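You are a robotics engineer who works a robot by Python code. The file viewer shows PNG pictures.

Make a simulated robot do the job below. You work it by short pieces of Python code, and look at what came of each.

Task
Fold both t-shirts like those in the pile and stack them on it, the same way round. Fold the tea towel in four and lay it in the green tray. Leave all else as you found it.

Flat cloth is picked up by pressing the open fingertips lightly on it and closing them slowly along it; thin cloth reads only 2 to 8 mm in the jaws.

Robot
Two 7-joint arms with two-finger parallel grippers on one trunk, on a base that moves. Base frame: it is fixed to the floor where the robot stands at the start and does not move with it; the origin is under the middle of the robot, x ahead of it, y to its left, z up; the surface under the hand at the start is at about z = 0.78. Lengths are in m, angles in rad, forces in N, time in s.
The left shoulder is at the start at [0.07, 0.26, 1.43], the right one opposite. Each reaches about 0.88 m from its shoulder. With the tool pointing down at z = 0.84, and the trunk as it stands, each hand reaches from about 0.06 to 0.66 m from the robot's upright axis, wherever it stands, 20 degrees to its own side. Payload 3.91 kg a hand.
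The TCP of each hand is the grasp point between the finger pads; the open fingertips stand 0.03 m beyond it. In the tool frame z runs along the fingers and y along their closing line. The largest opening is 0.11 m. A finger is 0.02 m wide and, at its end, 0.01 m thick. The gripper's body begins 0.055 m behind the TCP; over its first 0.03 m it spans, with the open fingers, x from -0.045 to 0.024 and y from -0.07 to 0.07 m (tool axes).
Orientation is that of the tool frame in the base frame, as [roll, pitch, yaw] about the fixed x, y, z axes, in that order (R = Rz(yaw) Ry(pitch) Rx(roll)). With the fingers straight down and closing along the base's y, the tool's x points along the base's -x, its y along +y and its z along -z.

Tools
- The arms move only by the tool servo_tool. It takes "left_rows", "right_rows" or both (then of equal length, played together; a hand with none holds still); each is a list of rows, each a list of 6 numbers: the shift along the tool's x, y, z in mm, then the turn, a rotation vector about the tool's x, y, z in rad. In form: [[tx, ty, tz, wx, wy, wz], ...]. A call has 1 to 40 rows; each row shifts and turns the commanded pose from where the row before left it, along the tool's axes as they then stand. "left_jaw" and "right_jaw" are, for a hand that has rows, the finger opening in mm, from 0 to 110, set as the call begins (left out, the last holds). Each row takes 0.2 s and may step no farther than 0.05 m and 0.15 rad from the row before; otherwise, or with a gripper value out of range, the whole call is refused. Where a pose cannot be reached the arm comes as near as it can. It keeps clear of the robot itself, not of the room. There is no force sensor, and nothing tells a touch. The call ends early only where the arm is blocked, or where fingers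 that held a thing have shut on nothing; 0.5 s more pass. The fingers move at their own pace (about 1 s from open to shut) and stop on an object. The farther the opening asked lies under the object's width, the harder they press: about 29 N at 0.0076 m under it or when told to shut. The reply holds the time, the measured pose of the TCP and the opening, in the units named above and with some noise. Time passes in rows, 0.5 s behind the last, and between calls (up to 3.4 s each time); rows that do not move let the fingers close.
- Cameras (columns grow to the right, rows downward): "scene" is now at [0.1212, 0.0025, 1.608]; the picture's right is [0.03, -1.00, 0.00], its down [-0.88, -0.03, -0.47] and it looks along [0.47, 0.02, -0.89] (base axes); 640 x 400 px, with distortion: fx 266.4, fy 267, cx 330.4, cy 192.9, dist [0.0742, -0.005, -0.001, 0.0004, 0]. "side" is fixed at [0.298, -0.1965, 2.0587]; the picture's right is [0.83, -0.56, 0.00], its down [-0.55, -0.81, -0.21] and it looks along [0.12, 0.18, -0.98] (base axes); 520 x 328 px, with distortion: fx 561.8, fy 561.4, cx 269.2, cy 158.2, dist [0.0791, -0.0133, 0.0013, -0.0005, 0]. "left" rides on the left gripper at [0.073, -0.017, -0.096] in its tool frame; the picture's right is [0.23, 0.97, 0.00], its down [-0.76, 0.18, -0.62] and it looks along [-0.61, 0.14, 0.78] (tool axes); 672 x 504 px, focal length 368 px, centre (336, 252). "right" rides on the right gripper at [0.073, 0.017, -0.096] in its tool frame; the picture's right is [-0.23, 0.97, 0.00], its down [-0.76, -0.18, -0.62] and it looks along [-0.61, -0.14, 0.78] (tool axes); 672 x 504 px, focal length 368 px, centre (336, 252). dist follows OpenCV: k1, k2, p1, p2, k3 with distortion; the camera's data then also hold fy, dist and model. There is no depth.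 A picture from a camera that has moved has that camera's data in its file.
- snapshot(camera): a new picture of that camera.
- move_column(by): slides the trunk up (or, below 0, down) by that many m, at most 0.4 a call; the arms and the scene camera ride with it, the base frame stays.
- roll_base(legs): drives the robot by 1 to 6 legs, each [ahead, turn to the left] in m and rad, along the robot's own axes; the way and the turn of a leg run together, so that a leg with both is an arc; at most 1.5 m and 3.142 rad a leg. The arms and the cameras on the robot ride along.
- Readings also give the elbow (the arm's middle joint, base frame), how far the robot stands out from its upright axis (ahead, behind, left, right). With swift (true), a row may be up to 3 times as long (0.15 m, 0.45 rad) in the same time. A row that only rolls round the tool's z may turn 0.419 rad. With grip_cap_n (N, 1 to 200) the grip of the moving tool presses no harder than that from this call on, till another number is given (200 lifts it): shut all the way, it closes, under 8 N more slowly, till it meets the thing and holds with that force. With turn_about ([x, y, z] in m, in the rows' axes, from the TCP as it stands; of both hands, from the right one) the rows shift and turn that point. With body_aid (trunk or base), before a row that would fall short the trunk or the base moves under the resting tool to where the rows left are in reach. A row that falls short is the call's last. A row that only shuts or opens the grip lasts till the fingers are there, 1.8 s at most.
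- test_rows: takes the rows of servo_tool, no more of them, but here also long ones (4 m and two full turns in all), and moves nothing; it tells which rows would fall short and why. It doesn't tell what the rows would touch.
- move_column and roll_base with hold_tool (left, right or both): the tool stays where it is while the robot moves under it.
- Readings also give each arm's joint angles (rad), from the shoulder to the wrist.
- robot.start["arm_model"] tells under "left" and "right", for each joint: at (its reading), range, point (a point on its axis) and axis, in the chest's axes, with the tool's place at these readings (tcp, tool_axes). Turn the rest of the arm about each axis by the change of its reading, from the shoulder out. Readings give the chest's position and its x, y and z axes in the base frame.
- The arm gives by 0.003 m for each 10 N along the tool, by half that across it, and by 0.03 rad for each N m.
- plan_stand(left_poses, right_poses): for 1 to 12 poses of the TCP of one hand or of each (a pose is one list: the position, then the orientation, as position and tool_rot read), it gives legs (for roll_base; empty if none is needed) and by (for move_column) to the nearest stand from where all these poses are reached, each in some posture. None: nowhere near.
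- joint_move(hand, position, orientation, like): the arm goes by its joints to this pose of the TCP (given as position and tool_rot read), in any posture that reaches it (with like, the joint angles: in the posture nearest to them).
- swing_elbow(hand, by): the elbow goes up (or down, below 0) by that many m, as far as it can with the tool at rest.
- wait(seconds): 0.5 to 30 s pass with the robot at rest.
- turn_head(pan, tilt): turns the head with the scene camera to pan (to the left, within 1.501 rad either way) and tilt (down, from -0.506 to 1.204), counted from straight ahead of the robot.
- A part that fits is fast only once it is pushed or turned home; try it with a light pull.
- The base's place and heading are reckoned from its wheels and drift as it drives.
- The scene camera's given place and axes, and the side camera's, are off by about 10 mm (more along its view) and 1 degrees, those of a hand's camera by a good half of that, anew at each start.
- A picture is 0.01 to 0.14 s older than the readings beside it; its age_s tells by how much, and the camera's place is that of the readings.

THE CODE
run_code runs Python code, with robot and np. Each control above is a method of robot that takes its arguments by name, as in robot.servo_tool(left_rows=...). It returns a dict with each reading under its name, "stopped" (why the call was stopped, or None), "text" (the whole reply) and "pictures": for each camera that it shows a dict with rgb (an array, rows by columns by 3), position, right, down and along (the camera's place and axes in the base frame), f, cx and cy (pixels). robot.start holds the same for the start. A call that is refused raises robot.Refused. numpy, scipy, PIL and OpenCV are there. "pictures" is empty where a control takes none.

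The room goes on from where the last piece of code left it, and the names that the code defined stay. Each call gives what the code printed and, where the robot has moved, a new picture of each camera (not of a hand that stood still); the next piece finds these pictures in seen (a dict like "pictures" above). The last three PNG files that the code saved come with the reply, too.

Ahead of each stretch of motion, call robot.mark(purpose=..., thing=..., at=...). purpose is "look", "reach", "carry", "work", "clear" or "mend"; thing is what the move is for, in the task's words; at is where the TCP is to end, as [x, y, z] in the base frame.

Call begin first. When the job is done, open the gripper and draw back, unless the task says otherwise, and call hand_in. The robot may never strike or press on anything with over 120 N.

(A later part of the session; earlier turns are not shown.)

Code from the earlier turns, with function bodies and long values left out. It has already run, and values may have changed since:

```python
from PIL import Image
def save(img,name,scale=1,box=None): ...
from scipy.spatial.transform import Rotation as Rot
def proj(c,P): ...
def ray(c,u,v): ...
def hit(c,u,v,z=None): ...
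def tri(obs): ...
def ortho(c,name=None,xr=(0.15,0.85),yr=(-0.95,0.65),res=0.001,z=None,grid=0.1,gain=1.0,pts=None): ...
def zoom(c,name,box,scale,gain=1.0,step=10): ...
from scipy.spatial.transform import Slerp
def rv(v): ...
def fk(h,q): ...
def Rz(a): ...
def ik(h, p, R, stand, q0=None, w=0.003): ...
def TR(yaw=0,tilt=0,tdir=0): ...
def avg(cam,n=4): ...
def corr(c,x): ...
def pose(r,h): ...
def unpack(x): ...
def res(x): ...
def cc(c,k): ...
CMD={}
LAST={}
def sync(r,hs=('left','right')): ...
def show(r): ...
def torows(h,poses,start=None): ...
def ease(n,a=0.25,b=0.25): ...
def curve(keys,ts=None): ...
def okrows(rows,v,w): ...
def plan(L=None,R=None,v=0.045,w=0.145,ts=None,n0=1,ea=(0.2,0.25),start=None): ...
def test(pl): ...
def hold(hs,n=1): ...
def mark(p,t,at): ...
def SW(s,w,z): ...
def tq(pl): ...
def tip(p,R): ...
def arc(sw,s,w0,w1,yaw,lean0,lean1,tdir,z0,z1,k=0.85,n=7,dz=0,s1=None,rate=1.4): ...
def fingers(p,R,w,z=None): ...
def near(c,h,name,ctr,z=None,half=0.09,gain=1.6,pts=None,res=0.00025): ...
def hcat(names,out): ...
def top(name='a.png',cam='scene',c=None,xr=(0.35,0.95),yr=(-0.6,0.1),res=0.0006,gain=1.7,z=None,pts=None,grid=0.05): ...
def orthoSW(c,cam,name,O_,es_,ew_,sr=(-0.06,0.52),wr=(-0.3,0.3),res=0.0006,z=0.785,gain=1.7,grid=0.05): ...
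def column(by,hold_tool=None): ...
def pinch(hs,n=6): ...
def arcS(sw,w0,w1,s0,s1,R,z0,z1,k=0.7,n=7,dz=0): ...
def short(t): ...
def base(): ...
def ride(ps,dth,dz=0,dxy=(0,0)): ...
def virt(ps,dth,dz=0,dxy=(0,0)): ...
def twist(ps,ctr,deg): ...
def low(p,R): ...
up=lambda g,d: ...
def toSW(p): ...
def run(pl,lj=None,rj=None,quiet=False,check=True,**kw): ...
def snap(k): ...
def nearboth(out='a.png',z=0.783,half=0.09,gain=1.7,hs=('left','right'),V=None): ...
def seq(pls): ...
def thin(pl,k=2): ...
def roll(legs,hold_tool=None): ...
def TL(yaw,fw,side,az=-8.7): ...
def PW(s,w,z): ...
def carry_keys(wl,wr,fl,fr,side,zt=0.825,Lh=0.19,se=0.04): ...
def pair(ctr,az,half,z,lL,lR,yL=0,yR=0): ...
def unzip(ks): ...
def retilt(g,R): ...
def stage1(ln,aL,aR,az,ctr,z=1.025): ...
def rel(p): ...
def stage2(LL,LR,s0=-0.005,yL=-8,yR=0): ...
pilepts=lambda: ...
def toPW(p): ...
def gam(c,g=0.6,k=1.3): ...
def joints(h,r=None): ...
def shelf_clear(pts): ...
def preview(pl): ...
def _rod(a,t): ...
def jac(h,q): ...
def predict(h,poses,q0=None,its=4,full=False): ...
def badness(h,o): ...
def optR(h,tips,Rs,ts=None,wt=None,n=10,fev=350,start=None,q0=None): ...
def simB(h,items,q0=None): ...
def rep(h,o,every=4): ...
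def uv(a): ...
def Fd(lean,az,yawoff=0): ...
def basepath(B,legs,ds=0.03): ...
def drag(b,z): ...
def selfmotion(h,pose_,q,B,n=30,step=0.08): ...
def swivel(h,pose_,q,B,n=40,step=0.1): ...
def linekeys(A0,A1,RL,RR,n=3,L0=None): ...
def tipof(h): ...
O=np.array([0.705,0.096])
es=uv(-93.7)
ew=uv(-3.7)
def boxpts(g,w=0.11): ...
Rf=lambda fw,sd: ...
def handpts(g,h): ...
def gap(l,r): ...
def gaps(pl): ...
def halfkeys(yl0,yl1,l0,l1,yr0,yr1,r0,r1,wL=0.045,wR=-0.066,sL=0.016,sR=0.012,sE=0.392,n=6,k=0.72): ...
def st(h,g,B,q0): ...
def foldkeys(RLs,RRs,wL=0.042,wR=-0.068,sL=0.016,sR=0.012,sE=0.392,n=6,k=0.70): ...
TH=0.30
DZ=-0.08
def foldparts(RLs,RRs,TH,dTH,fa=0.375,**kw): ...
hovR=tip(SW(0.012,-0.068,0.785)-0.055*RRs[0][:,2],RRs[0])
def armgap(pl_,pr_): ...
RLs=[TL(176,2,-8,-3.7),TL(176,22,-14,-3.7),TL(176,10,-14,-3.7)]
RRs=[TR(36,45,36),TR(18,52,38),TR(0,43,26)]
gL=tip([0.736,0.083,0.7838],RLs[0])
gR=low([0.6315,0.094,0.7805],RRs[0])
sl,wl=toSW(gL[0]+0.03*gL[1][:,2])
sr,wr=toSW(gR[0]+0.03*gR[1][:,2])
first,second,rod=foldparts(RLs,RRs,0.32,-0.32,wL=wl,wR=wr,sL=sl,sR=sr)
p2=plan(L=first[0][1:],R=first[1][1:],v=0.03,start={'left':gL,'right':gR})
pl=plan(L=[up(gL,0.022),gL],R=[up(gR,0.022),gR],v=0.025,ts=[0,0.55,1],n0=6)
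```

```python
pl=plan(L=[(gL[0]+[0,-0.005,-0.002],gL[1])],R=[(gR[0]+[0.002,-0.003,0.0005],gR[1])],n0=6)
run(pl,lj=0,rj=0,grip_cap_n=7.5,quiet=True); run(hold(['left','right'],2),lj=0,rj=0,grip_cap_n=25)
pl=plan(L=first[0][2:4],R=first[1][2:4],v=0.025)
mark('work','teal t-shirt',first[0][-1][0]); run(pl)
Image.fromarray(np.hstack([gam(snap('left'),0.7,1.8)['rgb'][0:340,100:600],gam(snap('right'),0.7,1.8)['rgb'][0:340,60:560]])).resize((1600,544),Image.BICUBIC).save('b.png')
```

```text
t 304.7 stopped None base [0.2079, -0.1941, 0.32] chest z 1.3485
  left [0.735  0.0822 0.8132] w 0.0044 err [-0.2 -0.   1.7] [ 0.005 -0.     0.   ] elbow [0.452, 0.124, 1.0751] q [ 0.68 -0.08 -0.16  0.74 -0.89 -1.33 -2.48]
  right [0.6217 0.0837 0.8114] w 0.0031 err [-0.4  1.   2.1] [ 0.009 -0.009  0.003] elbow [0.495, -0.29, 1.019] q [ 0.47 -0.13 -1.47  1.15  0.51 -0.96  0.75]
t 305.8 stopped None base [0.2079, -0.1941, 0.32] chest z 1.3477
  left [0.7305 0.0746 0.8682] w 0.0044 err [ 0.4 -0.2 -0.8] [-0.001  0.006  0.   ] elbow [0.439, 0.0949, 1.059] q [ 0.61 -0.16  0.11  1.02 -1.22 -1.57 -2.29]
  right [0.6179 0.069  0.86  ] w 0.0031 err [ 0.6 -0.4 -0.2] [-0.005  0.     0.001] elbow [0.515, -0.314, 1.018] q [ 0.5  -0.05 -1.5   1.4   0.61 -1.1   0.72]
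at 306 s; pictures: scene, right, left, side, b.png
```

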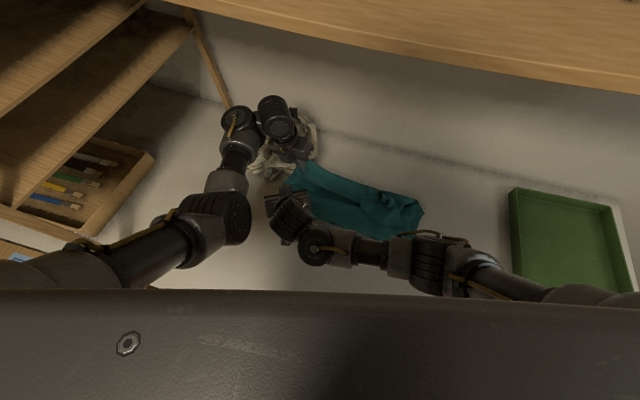

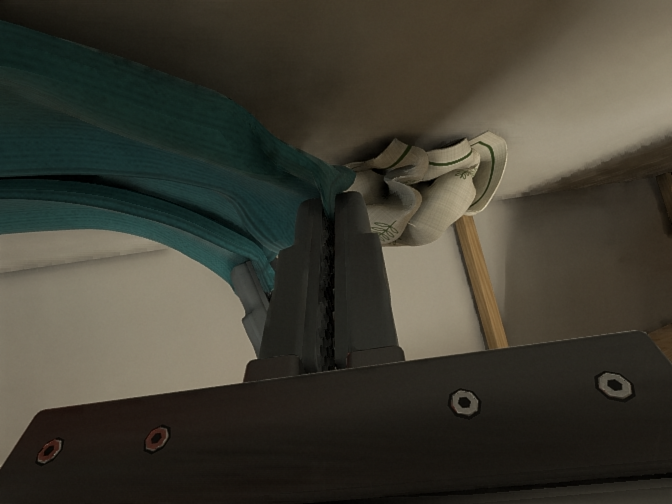

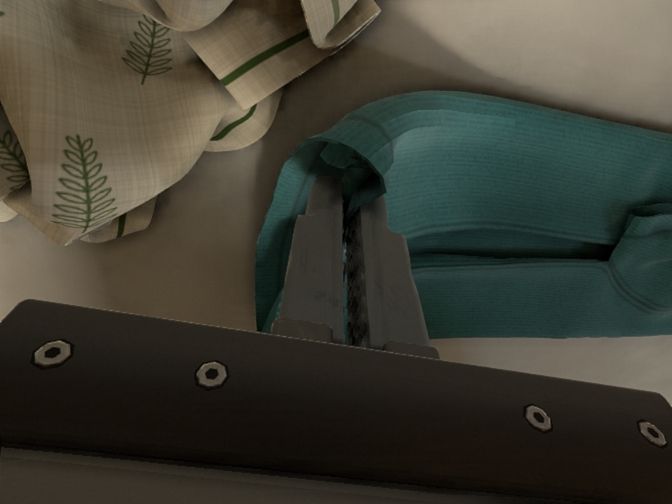

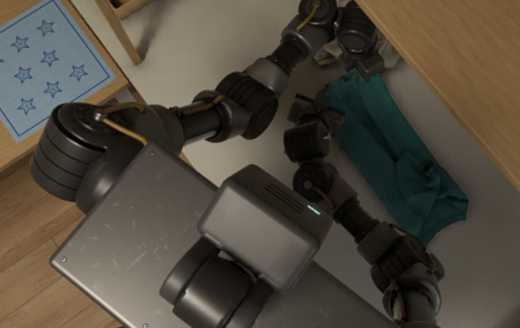

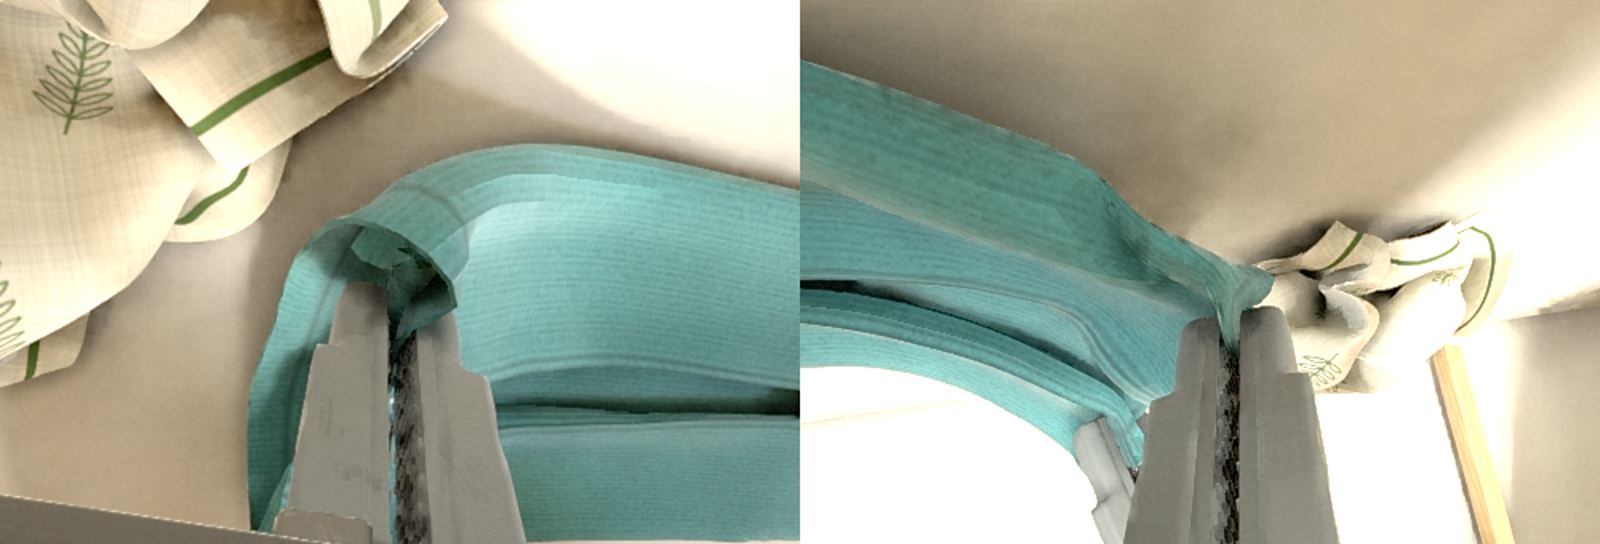

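```python
pl=plan(L=first[0][4:],R=first[1][4:],v=0.035); print(gaps(pl)); preview(pl)
mark('work','teal t-shirt',SW(0.39,0.04,0.84)); run(pl,quiet=True)
roll([(0,-0.32)])
print(toSW(tipof('left')),toSW(tipof('right')))
orthoSW(avg('scene',4),'scene','a.png',O,es,ew,gain=2.8,res=0.0005,sr=(0,0.5),wr=(-0.2,0.2))
orthoSW(avg('side',4),'side','b.png',O,es,ew,gain=2.8,res=0.0005,sr=(0,0.5),wr=(-0.2,0.2))
```

```text
[0.028 0.03  0.033 0.033 0.032 0.031]
  left q [ 0.46 -0.3   0.    1.37 -1.38 -1.59 -1.87] elbow [0.41 0.03 1.04] clear shelf/rack/table [0.158 0.201 0.198] q6 min -1.74
  right q [ 0.61  0.26 -1.74  2.    1.03 -1.23  0.56] elbow [ 0.58 -0.42  1.04] clear shelf/rack/table [0.134 0.384 0.14 ] q6 min -1.24
t 312.0 stopped None base [0.2109, -0.1952, -0.002] chest z 1.3481
  left [ 0.735  -0.1842  0.9469] w 0.0044 err [0. 0. 0.] [0. 0. 0.] elbow [0.632, 0.12, 1.217] q [ 1.21  0.23 -1.56  1.58 -1.14 -0.5  -0.58]
  right [ 0.6273 -0.1748  0.9379] w 0.0027 err [0. 0. 0.] [0. 0. 0.] elbow [0.4871, -0.525, 1.037] q [ 0.6   0.26 -1.73  2.    1.02 -1.23  0.57]
[0.2853 0.0555] [ 0.263  -0.0406]
at 312 s; pictures: scene, right, left, side, a.png, b.png
```

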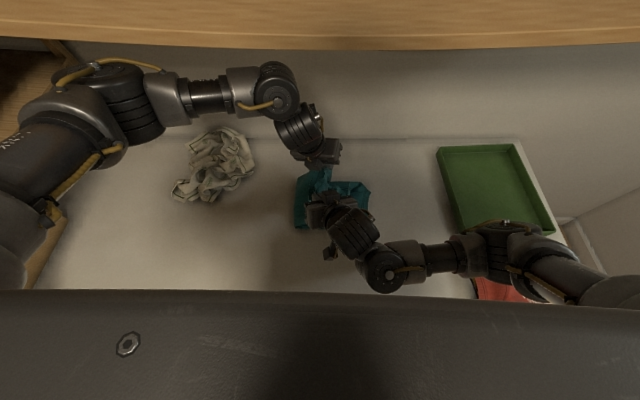

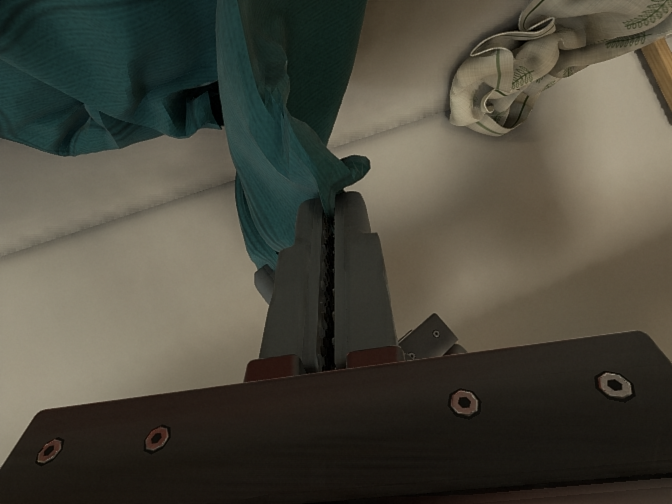

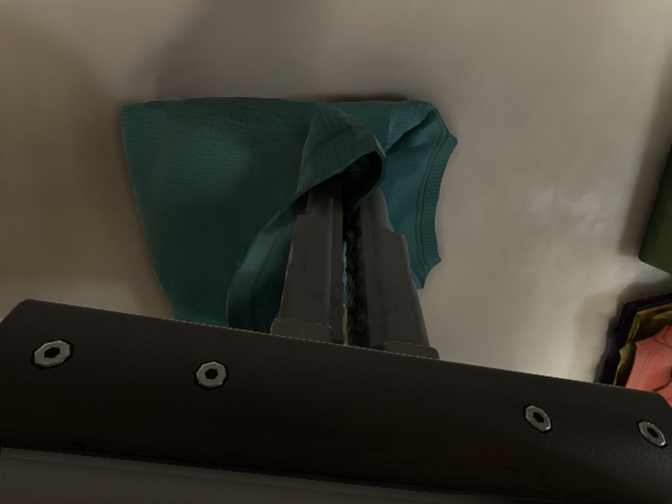

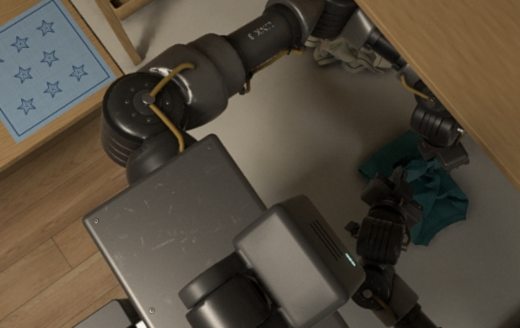

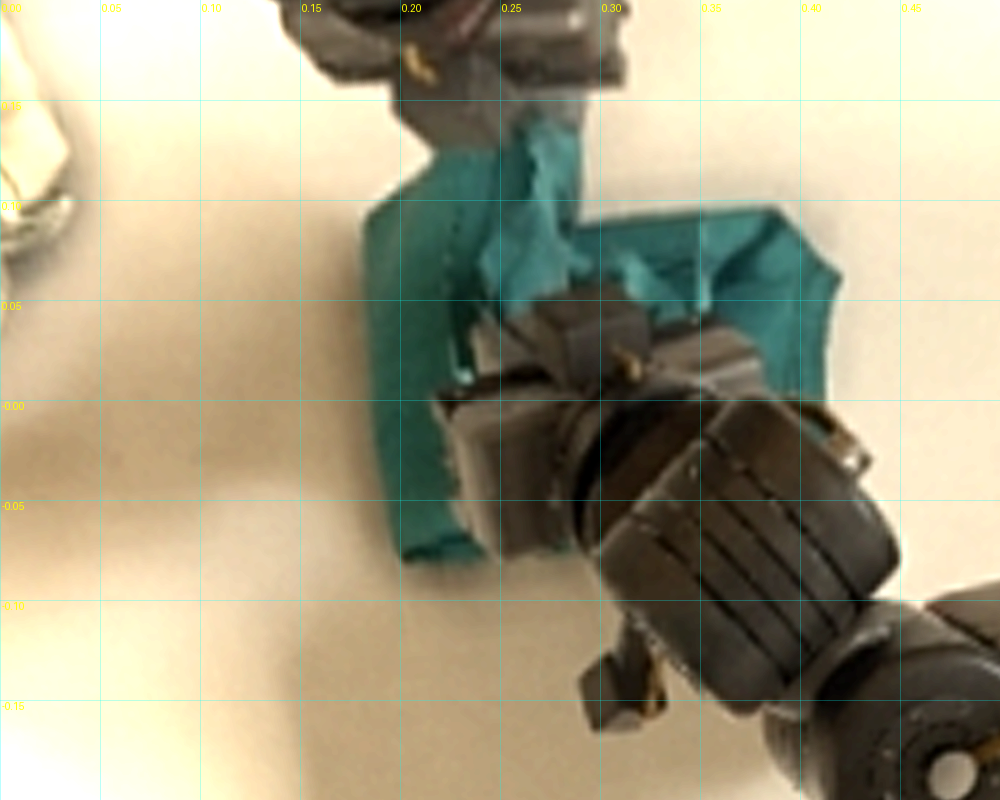

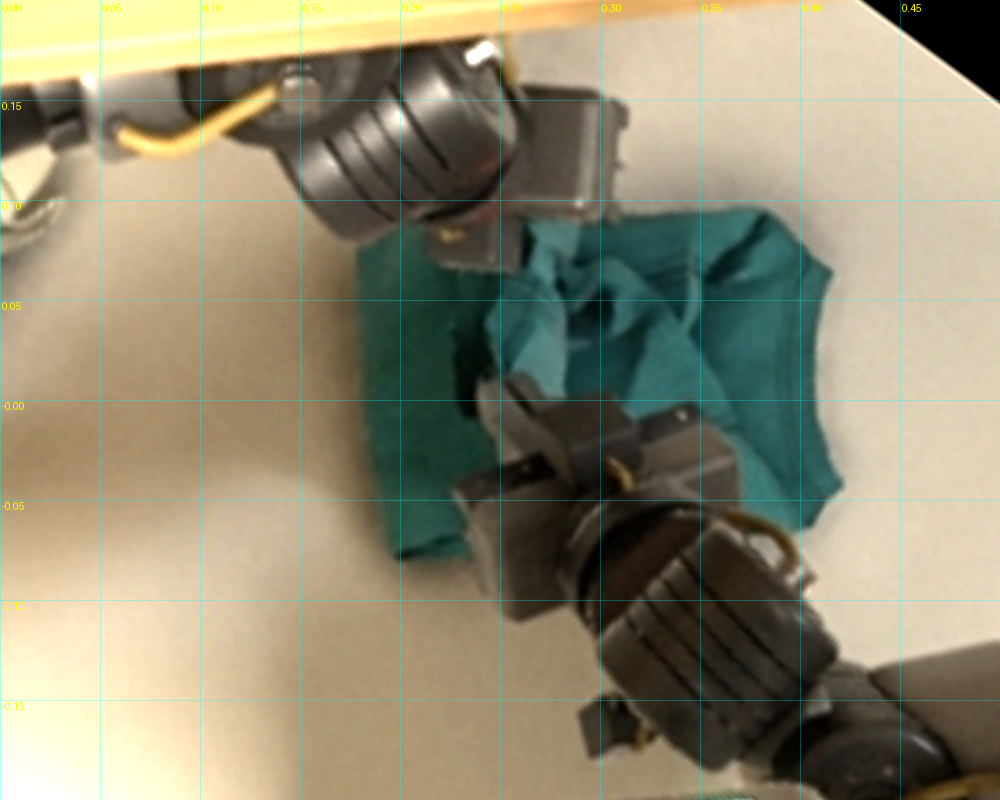

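```python
Bn=(*base(),LAST['chest position'][2])
rep('left',swivel('left',CMD['left'],LAST['left_joint angles'],Bn,n=21),4)
RLe=TL(176,14,-14,-3.7); RRe=TR(0,43,26)
gl=Slerp([0,1],Rot.from_matrix(np.array([CMD['left'][1],RLe]))); gr=Slerp([0,1],Rot.from_matrix(np.array([CMD['right'][1],RRe])))
Lk=[tip(SW(0.335,0.048,0.888),gl(0.4).as_matrix()),tip(SW(0.372,0.043,0.845),gl(0.75).as_matrix()),tip(SW(0.383,0.043,0.812),RLe)]
Rk=[tip(SW(0.335,-0.050,0.890),gr(0.4).as_matrix()),tip(SW(0.378,-0.056,0.847),gr(0.75).as_matrix()),tip(SW(0.390,-0.058,0.815),RRe)]
pl=plan(L=Lk,R=Rk,v=0.028,ts=[0,0.42,0.76,1]); print(len(pl['left']),gaps(pl)); preview(pl); rep('left',predict('left',pl['left']),2); print(short(tq(pl)))
```

```text
l 0 [ 1.21  0.22 -1.56  1.58 -1.14 -0.5  -0.58] elb [0.63 0.12 1.22] wr [ 0.69 -0.13  1.12] clr [0.02 0.24 0.29] e 0
   l 4 [ 1.06  0.21 -1.29  1.54 -1.32 -0.63 -0.69] elb [0.61 0.12 1.17] wr [ 0.69 -0.13  1.12] clr [0.06 0.24 0.29] e 0
   l 8 [ 0.91  0.15 -1.02  1.5  -1.49 -0.78 -0.78] elb [0.59 0.1  1.13] wr [ 0.69 -0.13  1.12] clr [0.07 0.26 0.29] e 0
   l 12 [ 0.79  0.06 -0.75  1.46 -1.66 -0.96 -0.87] elb [0.57 0.07 1.1 ] wr [ 0.69 -0.13  1.12] clr [0.08 0.28 0.26] e 0
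   l 16 [ 0.7  -0.05 -0.5   1.4  -1.84 -1.14 -0.92] elb [0.54 0.03 1.08] wr [ 0.69 -0.13  1.12] clr [0.1  0.28 0.24] e 0
   l 20 [ 0.66 -0.17 -0.27  1.33 -2.06 -1.33 -0.91] elb [ 0.53 -0.01  1.07] wr [ 0.69 -0.13  1.12] clr [0.11 0.28 0.23] e 0
9 [0.032 0.035 0.04  0.043 0.045 0.046 0.048 0.049 0.049]
  left q [ 1.04 -0.06 -1.65  1.14 -0.91 -0.54 -0.64] elbow [0.6  0.01 1.15] clear shelf/rack/table [0.018 0.246 0.184] q6 min -0.56
  right q [ 0.46  0.59 -1.62  1.95  0.51 -0.99  1.2 ] elbow [ 0.42 -0.64  1.05] clear shelf/rack/table [0.208 0.61  0.134] q6 min -1.22
   l 0 [ 1.21  0.22 -1.56  1.57 -1.14 -0.5  -0.57] elb [0.63 0.11 1.22] wr [ 0.69 -0.14  1.12] clr [0.02 0.25 0.29] e 0.0
   l 2 [ 1.18  0.14 -1.57  1.49 -1.12 -0.53 -0.55] elb [0.63 0.08 1.2 ] wr [ 0.68 -0.17  1.1 ] clr [0.03 0.28 0.27] e 0.001
   l 4 [ 1.12  0.04 -1.6   1.37 -1.06 -0.56 -0.56] elb [0.62 0.05 1.18] wr [ 0.68 -0.2   1.08] clr [0.05 0.28 0.24] e 0.002
   l 6 [ 1.06 -0.04 -1.63  1.21 -0.96 -0.55 -0.61] elb [0.61 0.02 1.16] wr [ 0.67 -0.23  1.04] clr [0.07 0.28 0.2 ] e 0.0
   l 8 [ 1.04 -0.06 -1.65  1.14 -0.91 -0.54 -0.64] elb [0.6  0.01 1.15] wr [ 0.67 -0.23  1.02] clr [0.08 0.28 0.18] e 0.0
every row is in reach
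at 312 s; pictures: scene, side
```

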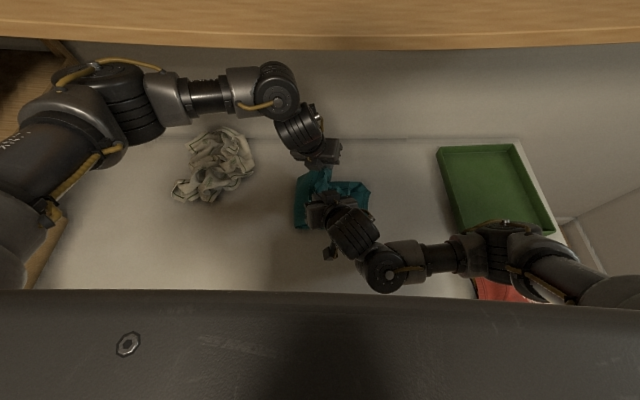

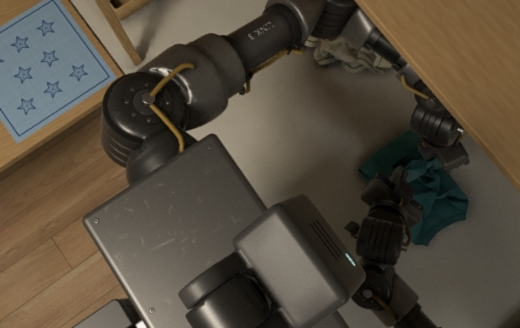

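```python
mark('work','teal t-shirt',Lk[-1][0]); run(pl)
orthoSW(avg('scene',4),'scene','a.png',O,es,ew,gain=2.8,res=0.0005,sr=(0.1,0.5),wr=(-0.15,0.15))
Image.fromarray(np.hstack([gam(snap('left'),0.7,1.8)['rgb'][0:360,0:560],gam(snap('right'),0.7,1.8)['rgb'][0:360,60:620]])).resize((1680,540),Image.BICUBIC).save('b.png')
```

```text
t 314.3 stopped None base [0.2109, -0.1952, -0.002] chest z 1.3475
  left [ 0.7165 -0.2811  0.8402] w 0.0044 err [ 0.1  0.4 -0. ] [ 0.003 -0.005  0.001] elbow [0.602, 0.01, 1.154] q [ 1.03 -0.06 -1.65  1.14 -0.91 -0.55 -0.64]
  right [ 0.6034 -0.2982  0.8374] w 0.0027 err [-0.2  0.2  0.5] [-0.001 -0.003  0.001] elbow [0.426, -0.643, 1.051] q [ 0.46  0.6  -1.63  1.96  0.52 -1.    1.2 ]
at 315 s; pictures: scene, right, left, side, a.png, b.png
```

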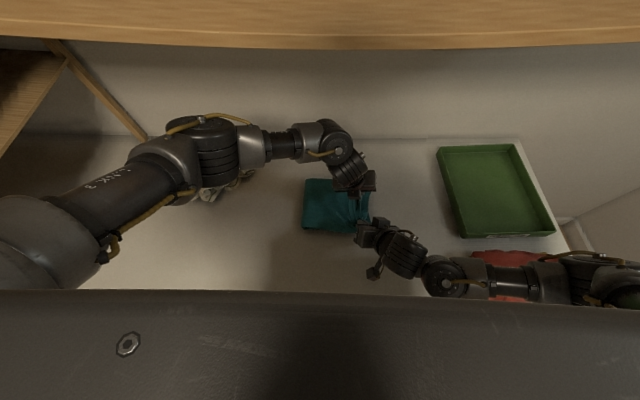

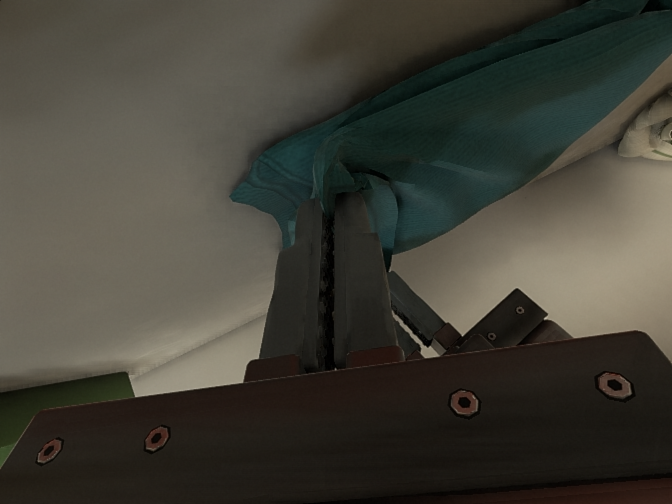

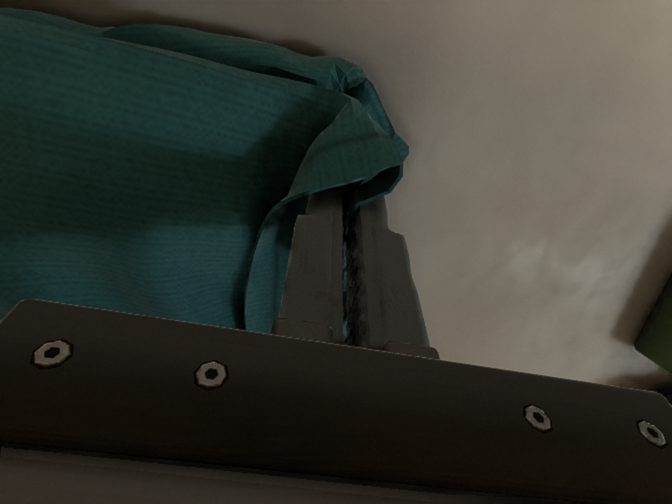

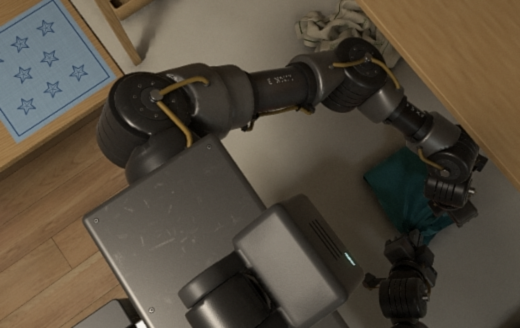

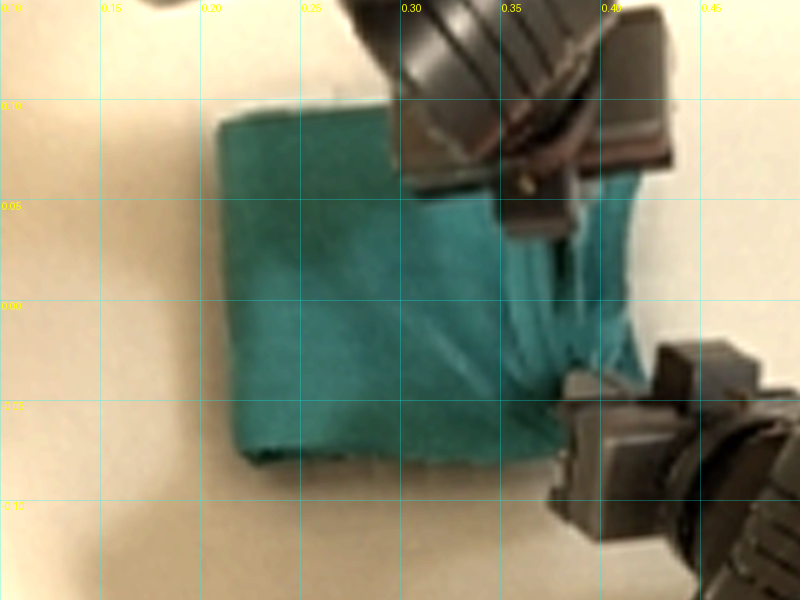

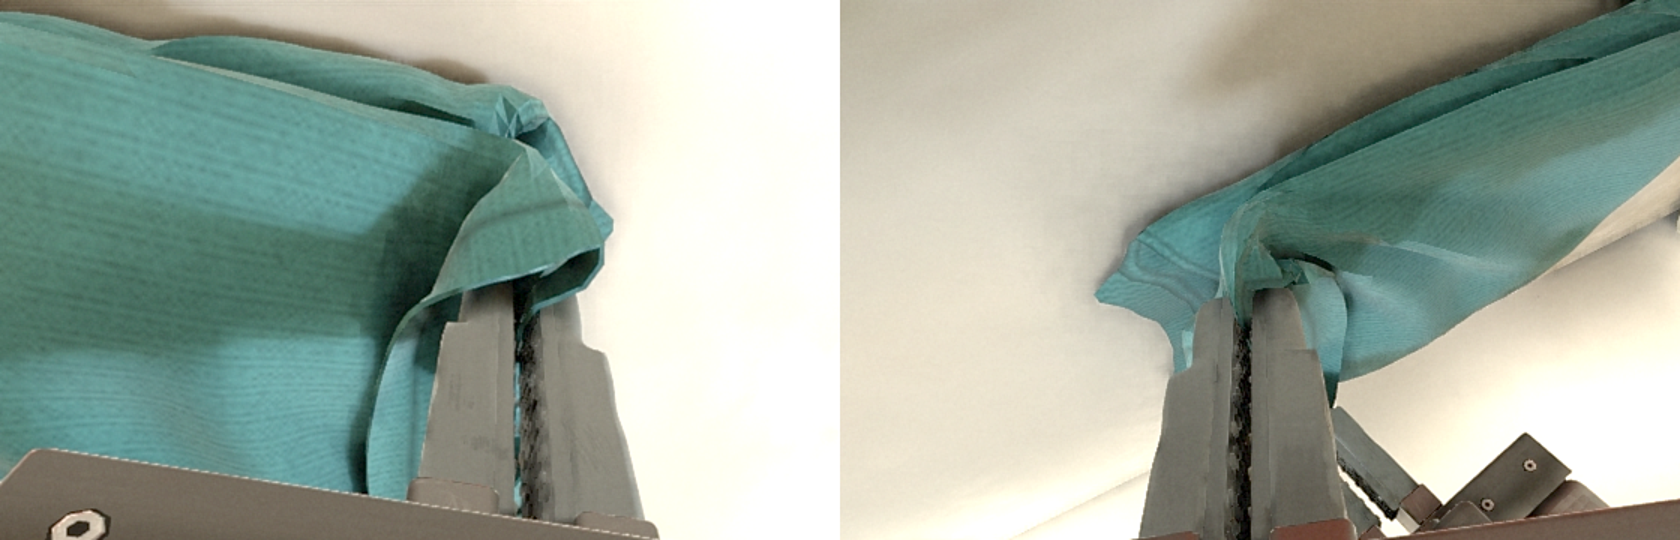

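```python
RLb=TL(176,16,-6,-3.7); RRb=TR(-4,42,20)
Lk=[tip(SW(0.387,0.043,0.812),TL(176,15,-10,-3.7)),tip(SW(0.425,0.045,0.810),RLb),tip(SW(0.435,0.047,0.835),RLb),tip(SW(0.41,0.05,0.865),TL(176,20,-8,-3.7))]
Rk=[tip(SW(0.394,-0.058,0.815),RRe),tip(SW(0.43,-0.060,0.812),RRb),tip(SW(0.44,-0.064,0.835),RRb),tip(SW(0.415,-0.07,0.865),TR(0,42,26))]
pl=plan(L=Lk,R=Rk,v=0.028,ts=[0,0.28,0.6,0.8,1],n0=10); print(len(pl['left']),gaps(pl)); preview(pl)
mark('clear','teal t-shirt',Lk[-1][0]); run(pl,lj=30,rj=30,grip_cap_n=200)
orthoSW(avg('scene',4),'scene','a.png',O,es,ew,gain=2.8,res=0.0004,sr=(0.15,0.5),wr=(-0.15,0.15))
Image.fromarray(np.hstack([gam(snap('left'),0.7,1.8)['rgb'][0:360,0:560],gam(snap('right'),0.7,1.8)['rgb'][0:360,110:670]])).resize((1680,540),Image.BICUBIC).save('b.png')
```

```text
10 [0.048 0.047 0.046 0.046 0.047 0.048 0.053 0.053 0.053 0.052]
  left q [ 1.11 -0.18 -1.62  1.16 -1.1  -0.7  -0.47] elbow [ 0.61 -0.03  1.18] clear shelf/rack/table [0.053 0.281 0.184] q6 min -0.7
  right q [ 0.49  0.69 -1.63  2.16  0.55 -1.11  1.15] elbow [ 0.43 -0.67  1.07] clear shelf/rack/table [0.231 0.714 0.134] q6 min -1.11
t 317.5 stopped None base [0.2109, -0.1952, -0.002] chest z 1.3476
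  left [ 0.7187 -0.3116  0.8933] w 0.0304 err [0.2 0.2 0.4] [ 0.002  0.004 -0.001] elbow [0.608, -0.034, 1.183] q [ 1.11 -0.18 -1.61  1.16 -1.11 -0.7  -0.47]
  right [ 0.5905 -0.3221  0.8872] w 0.0298 err [ 0.2  0.3 -0.1] [ 0.    -0.001 -0.002] elbow [0.4239, -0.672, 1.07] q [ 0.48  0.69 -1.62  2.16  0.56 -1.12  1.14]
at 317 s; pictures: scene, right, left, side, a.png, b.png
```

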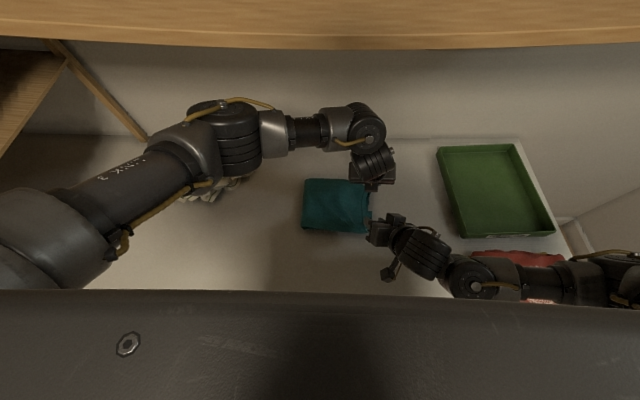

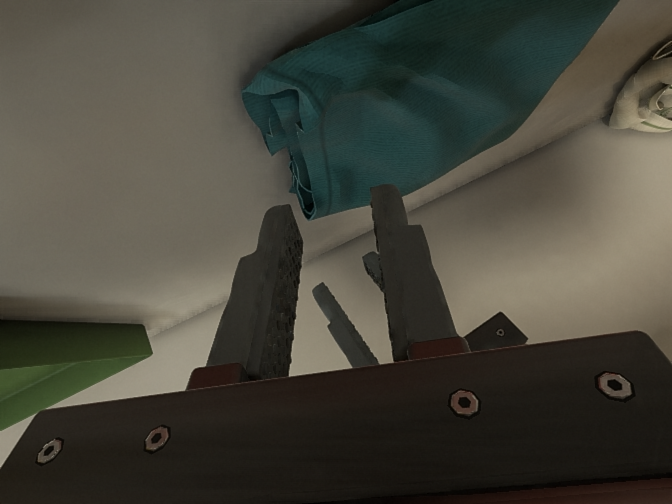

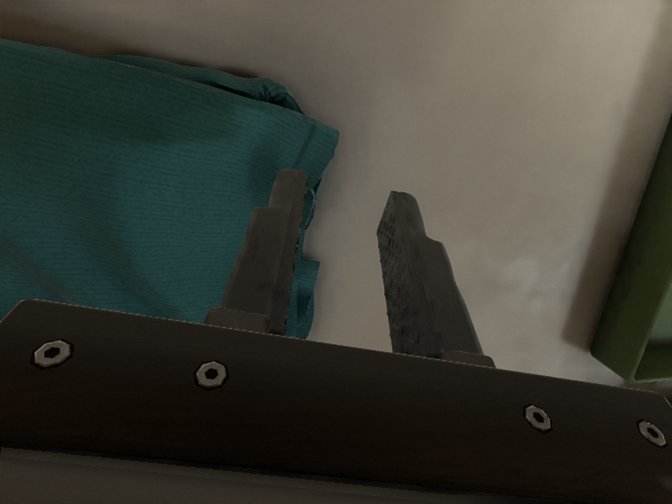

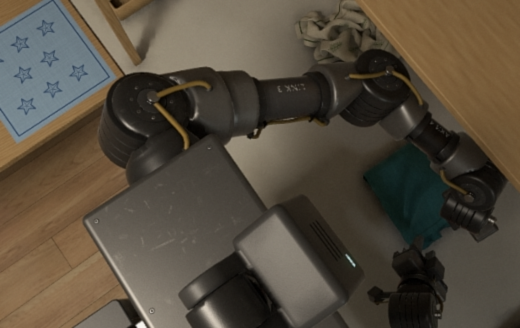

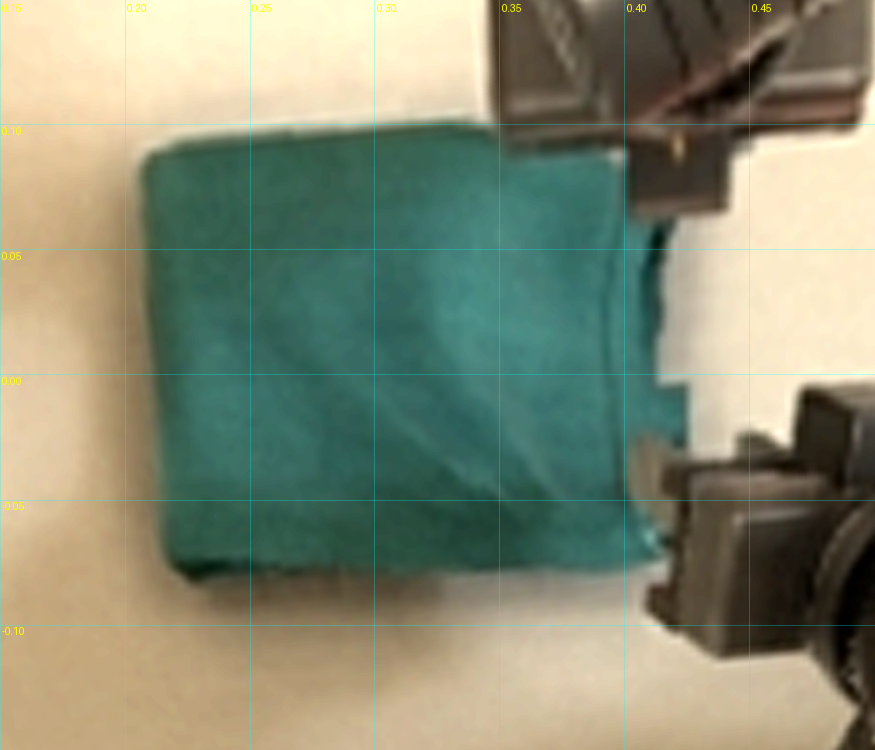

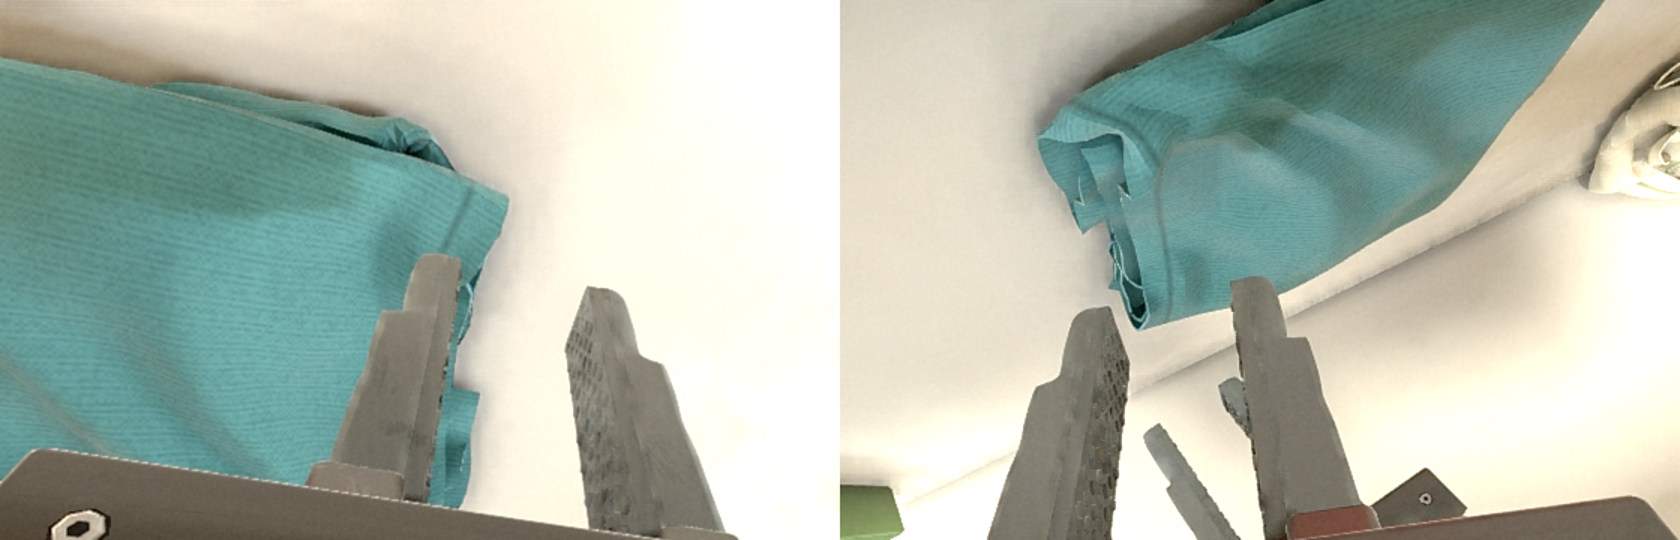

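```python
Bn=(*base(),LAST['chest position'][2])
RLp=TL(180,26,-4,0); RRp=TL(2,43,3,0)
pL=low([0.753,-0.137,0.7845],RLp); pR=low([0.637,-0.136,0.7835],RRp)
print('gap pick',gap(pL,pR))
hl,hr=up(pL,0.06),up(pR,0.06)
pl=plan(L=[hl],R=[hr],v=0.04); print(gaps(pl)); o=predict('left',pl['left']); rep('left',o,3); oR=predict('right',pl['right']); rep('right',oR,3)
sv_=swivel('left',hl,o[-1][0],Bn,n=30); rep('left',sv_,5)
svR=swivel('right',hr,oR[-1][0],Bn,n=20); rep('right',svR,5)
```

```text
gap pick 0.042983312552008525
[0.052 0.05  0.049 0.048 0.045 0.043 0.043]
   l 0 [ 1.11 -0.15 -1.62  1.19 -1.11 -0.71 -0.46] elb [ 0.61 -0.02  1.18] wr [ 0.66 -0.27  1.07] clr [0.05 0.28 0.23] e 0.0
   l 3 [ 1.11  0.08 -1.65  1.42 -1.1  -0.79 -0.43] elb [0.62 0.06 1.18] wr [ 0.66 -0.19  1.06] clr [0.05 0.28 0.22] e 0.002
   l 6 [ 1.11  0.23 -1.68  1.52 -1.03 -0.83 -0.48] elb [0.61 0.12 1.18] wr [ 0.67 -0.12  1.05] clr [0.05 0.24 0.21] e 0.0
   r 0 [ 0.47  0.63 -1.63  2.14  0.65 -1.15  1.04] elb [ 0.43 -0.66  1.06] wr [ 0.48 -0.36  1.03] clr [0.23 0.72 0.17] e 0.0
   r 3 [ 0.2   0.09 -1.35  1.85  1.39 -1.12 -0.08] elb [ 0.36 -0.46  0.98] wr [ 0.49 -0.24  1.02] clr [0.26 0.58 0.14] e 0.0
   r 6 [ 0.14 -0.2  -1.23  1.54  1.4  -0.94 -0.23] elb [ 0.34 -0.35  0.99] wr [ 0.49 -0.14  1.01] clr [0.27 0.48 0.15] e 0.0
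   l 0 [ 1.11  0.22 -1.68  1.51 -1.04 -0.83 -0.47] elb [0.62 0.12 1.18] wr [ 0.67 -0.12  1.05] clr [0.05 0.24 0.21] e 0
   l 5 [ 0.91  0.24 -1.34  1.5  -1.13 -1.   -0.7 ] elb [0.58 0.13 1.12] wr [ 0.67 -0.12  1.05] clr [0.1  0.23 0.21] e 0
   l 10 [ 0.71  0.21 -1.02  1.49 -1.15 -1.17 -0.98] elb [0.54 0.12 1.07] wr [ 0.67 -0.12  1.05] clr [0.15 0.24 0.21] e 0
   l 15 [ 0.55  0.15 -0.77  1.52 -1.03 -1.31 -1.32] elb [0.5  0.1  1.04] wr [ 0.67 -0.12  1.05] clr [0.18 0.25 0.2 ] e 0
   l 20 [ 0.44  0.11 -0.65  1.56 -0.76 -1.39 -1.7 ] elb [0.46 0.09 1.02] wr [ 0.67 -0.12  1.05] clr [0.2  0.26 0.18] e 0
   l 25 [ 0.36  0.08 -0.63  1.59 -0.43 -1.42 -2.05] elb [0.44 0.08 1.  ] wr [ 0.67 -0.12  1.05] clr [0.21 0.27 0.16] e 0
   l 29 [ 0.33  0.06 -0.64  1.61 -0.14 -1.43 -2.33] elb [0.43 0.07 1.  ] wr [ 0.67 -0.12  1.05] clr [0.21 0.28 0.16] e 0
   r 0 [ 0.14 -0.19 -1.23  1.55  1.4  -0.94 -0.24] elb [ 0.34 -0.35  0.99] wr [ 0.49 -0.14  1.01] clr [0.27 0.48 0.15] e 0
   r 5 [-0.05 -0.31 -0.94  1.59  1.19 -0.74 -0.42] elb [ 0.28 -0.31  1.  ] wr [ 0.49 -0.14  1.01] clr [0.27 0.48 0.16] e 0
   r 10 [-0.22 -0.49 -0.67  1.63  0.97 -0.58 -0.61] elb [ 0.23 -0.26  1.02] wr [ 0.49 -0.14  1.01] clr [0.27 0.47 0.18] e 0
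   r 15 [-0.35 -0.7  -0.41  1.66  0.71 -0.45 -0.8 ] elb [ 0.21 -0.2   1.07] wr [ 0.49 -0.14  1.01] clr [0.26 0.47 0.18] e 0
   r 19 [-0.43 -0.88 -0.2   1.68  0.5  -0.37 -0.96] elb [ 0.21 -0.16  1.12] wr [ 0.49 -0.14  1.01] clr [0.25 0.47 0.18] e 0
at 317 s; pictures: none, as the robot has not moved
```

```python
RRp=TR(16,43,22); pR=low([0.637,-0.135,0.7835],RRp); hr=up(pR,0.06); print('gap pick',gap(pL,pR))
legs=[(-0.035,-0.7),(0.075,-0.27)]
Bup=Bn[:3]+(Bn[3]+0.08,); bp=basepath(Bup,legs); BL=bp[-1]; print(np.round(BL,3))
def rel(g,Bfrom,Bto):
    A=Rz(Bto[2]-Bfrom[2]); return (np.r_[Bto[:2],Bto[3]]+A@(g[0]-np.r_[Bfrom[:2],Bfrom[3]]),A@g[1])
half=0.058
def land(s_,z,lL,lR,yL=180,yR=-8): return pair(PW(s_,0,0),3.1,half,z,lL,lR,yL,yR)
Kl=[land(0.0,1.075,(48,-70),(52,-32)),land(0.02,1.02,(42,-72),(46,-35)),land(0.115,0.945,(32,-76),(36,-38)),land(0.175,0.89,(24,-80),(28,-42)),land(0.198,0.862,(20,-80),(24,-45))]
print([round(float(gap(*k)),3) for k in Kl])
top_=[rel(k,BL,Bn) for k in Kl[0]]; print([np.round(t[0]+0.03*t[1][:,2],3) for t in top_])
def liftkeys(pL,pR,top_,n=5):
    A0=[g[0]+0.03*g[1][:,2] for g in(pL,pR)]; A1=[g[0]+0.03*g[1][:,2] for g in top_]
    gl=Slerp([0,1],Rot.from_matrix(np.array([pL[1],top_[0][1]]))); gr=Slerp([0,1],Rot.from_matrix(np.array([pR[1],top_[1][1]])))
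    c0=(A0[0]+A0[1])/2; c1=(A1[0]+A1[1])/2; d0=A0[0]-A0[1]; d1=A1[0]-A1[1]; a0=np.arctan2(d0[1],d0[0]); a1=np.arctan2(d1[1],d1[0]); L=[];R=[]
    for fz,fx,fr,dy in((0.25,0.0,0.0,-0.01),(0.55,0.08,0.08,-0.04),(0.85,0.35,0.35,-0.06),(1.0,0.7,0.72,-0.035),(1,1,1,0)):
        c=np.r_[c0[:2]+(c1-c0)[:2]*fx+[0,dy],c0[2]+(c1[2]-c0[2])*fz]; a_=a0+(a1-a0)*fr; d=np.array([np.cos(a_),np.sin(a_),0])*half
        f=0.5*fr+0.5*fz
        L.append(tip(c+d,Rz((a1-a0)*(fr-f)*0.5)@gl(f).as_matrix())); R.append(tip(c-d,Rz((a1-a0)*(fr-f)*0.5)@gr(f).as_matrix()))
    return L,R
LL,LR=liftkeys(pL,pR,top_); print([round(float(gap(x,y)),3) for x,y in zip(LL,LR)])
oR=predict('right',plan(R=[hr],v=0.04)['right'])
res={}
for i,(h,hv,pp,K,q0) in enumerate((('left',hl,pL,LL,sv_[27][0]),('right',hr,pR,LR,oR[-1][0]))):
    it=[(p,Bn) for p in curve([hv,pp])([0.5,1])]+[(p,Bn) for p in curve([pp]+K,np.linspace(0,1,6))(np.linspace(0,1,16)[1:])]+[(p,BL) for p in curve([k[i] for k in Kl],np.linspace(0,1,5))(np.linspace(0,1,13))]
    res[h]=simB(h,it,q0); rep(h,res[h],3)
print([armgap(x[1],y[1]) for x,y in zip(res['left'],res['right'])])
```

```text
gap pick 0.03041010234453228
[ 0.229 -0.239 -0.972  1.428]
[0.052, 0.051, 0.044, 0.042, 0.04]
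[array([ 0.634, -0.143,  0.995]), array([ 0.574, -0.242,  0.995])]
[0.033, 0.043, 0.05, 0.053, 0.052]
   l 0 [ 0.36  0.1  -0.7   1.52 -0.25 -1.34 -2.16] elb [0.44 0.08 1.  ] wr [ 0.67 -0.12  1.02] clr [0.22 0.27 0.16] e 0.0
   l 3 [ 0.33  0.09 -0.67  1.54 -0.26 -1.3  -2.14] elb [0.43 0.08 1.  ] wr [ 0.66 -0.12  1.02] clr [0.22 0.27 0.16] e 0.0
   l 6 [ 0.29  0.02 -0.56  1.7  -0.28 -1.4  -2.11] elb [0.41 0.06 0.99] wr [ 0.65 -0.13  1.07] clr [0.19 0.28 0.15] e 0.0
   l 9 [ 0.27 -0.01 -0.62  1.91 -0.16 -1.5  -1.94] elb [0.4  0.05 0.99] wr [ 0.62 -0.14  1.12] clr [0.13 0.28 0.15] e 0.001
   l 12 [ 0.38  0.21 -0.94  2.14 -0.01 -1.57 -1.41] elb [0.44 0.12 1.01] wr [ 0.55 -0.13  1.15] clr [0.11 0.23 0.17] e 0.0
   l 15 [ 0.63  0.41 -1.32  2.31 -0.21 -1.67 -0.56] elb [0.5  0.19 1.06] wr [ 0.49 -0.11  1.15] clr [0.15 0.16 0.22] e 0.0
   l 18 [ 0.64  0.44 -1.38  2.3  -0.27 -1.67 -0.38] elb [ 0.72 -0.25  1.15] wr [ 0.46 -0.41  1.21] clr [-0.03  0.5   0.31] e 0.002
   l 21 [ 0.41  0.33 -1.11  2.04 -0.12 -1.48 -0.81] elb [ 0.65 -0.23  1.1 ] wr [ 0.47 -0.47  1.17] clr [0.   0.5  0.26] e 0.001
   l 24 [ 0.38  0.   -0.75  1.51 -0.24 -1.3  -1.09] elb [ 0.56 -0.29  1.08] wr [ 0.49 -0.59  1.12] clr [0.04 0.5  0.24] e 0.0
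   l 27 [ 0.51 -0.14 -0.67  1.09 -0.28 -1.18 -1.14] elb [ 0.54 -0.35  1.11] wr [ 0.51 -0.66  1.08] clr [0.05 0.5  0.25] e 0.001
   l 29 [ 0.58 -0.19 -0.66  0.9  -0.27 -1.12 -1.16] elb [ 0.53 -0.38  1.13] wr [ 0.51 -0.68  1.07] clr [0.05 0.5  0.23] e 0.001
   r 0 [ 0.51  0.16 -1.66  1.67  0.66 -1.18  0.79] elb [ 0.46 -0.48  1.02] wr [ 0.51 -0.19  0.98] clr [0.22 0.55 0.12] e 0.0
   r 3 [ 0.54  0.15 -1.74  1.66  0.78 -1.21  0.75] elb [ 0.47 -0.48  1.02] wr [ 0.5  -0.19  0.98] clr [0.22 0.55 0.12] e 0.0
   r 6 [ 0.91  0.07 -2.23  1.85  1.3  -1.51  0.69] elb [ 0.57 -0.46  1.1 ] wr [ 0.49 -0.21  1.04] clr [0.14 0.57 0.16] e 0.001
   r 9 [ 1.3   0.09 -2.48  2.22  0.68 -1.69  1.48] elb [ 0.64 -0.47  1.22] wr [ 0.47 -0.26  1.09] clr [0.02 0.62 0.25] e 0.0
   r 12 [ 1.43  0.08 -2.52  2.42  0.35 -1.77  1.7 ] elb [ 0.65 -0.47  1.27] wr [ 0.44 -0.3   1.13] clr [-0.02  0.65  0.3 ] e 0.0
   r 15 [ 1.45  0.06 -2.52  2.47  0.12 -1.8   1.8 ] elb [ 0.65 -0.46  1.28] wr [ 0.42 -0.31  1.13] clr [-0.03  0.67  0.3 ] e 0.0
   r 18 [ 1.42  0.06 -2.53  2.43  0.13 -1.74  1.74] elb [ 0.26 -0.75  1.35] wr [ 0.25 -0.48  1.2 ] clr [0.32 0.81 0.37] e 0.002
   r 21 [ 1.22  0.33 -2.39  2.24  0.43 -1.48  1.12] elb [ 0.16 -0.77  1.28] wr [ 0.28 -0.52  1.16] clr [0.33 0.81 0.32] e 0.0
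   r 24 [ 0.16  0.34 -0.63  1.91 -0.45 -1.26  0.31] elb [ 0.01 -0.57  1.07] wr [ 0.31 -0.63  1.11] clr [0.32 0.81 0.23] e 0.001
   r 27 [ 0.24  0.26 -0.52  1.64 -0.59 -1.21  0.27] elb [ 0.05 -0.58  1.08] wr [ 0.33 -0.68  1.08] clr [0.33 0.81 0.24] e 0.001
   r 29 [ 0.28  0.24 -0.52  1.54 -0.6  -1.2   0.25] elb [ 0.06 -0.59  1.08] wr [ 0.34 -0.7   1.06] clr [0.33 0.81 0.23] e 0.0
[0.151, 0.152, 0.153, 0.153, 0.152, 0.153, 0.154, 0.158, 0.163, 0.17, 0.174, 0.176, 0.182, 0.186, 0.188, 0.19, 0.192, 0.192, 0.19, 0.187, 0.184, 0.181, 0.178, 0.174, 0.171, 0.167, 0.163, 0.16, 0.157, 0.154]
at 317 s; pictures: none, as the robot has not moved
```

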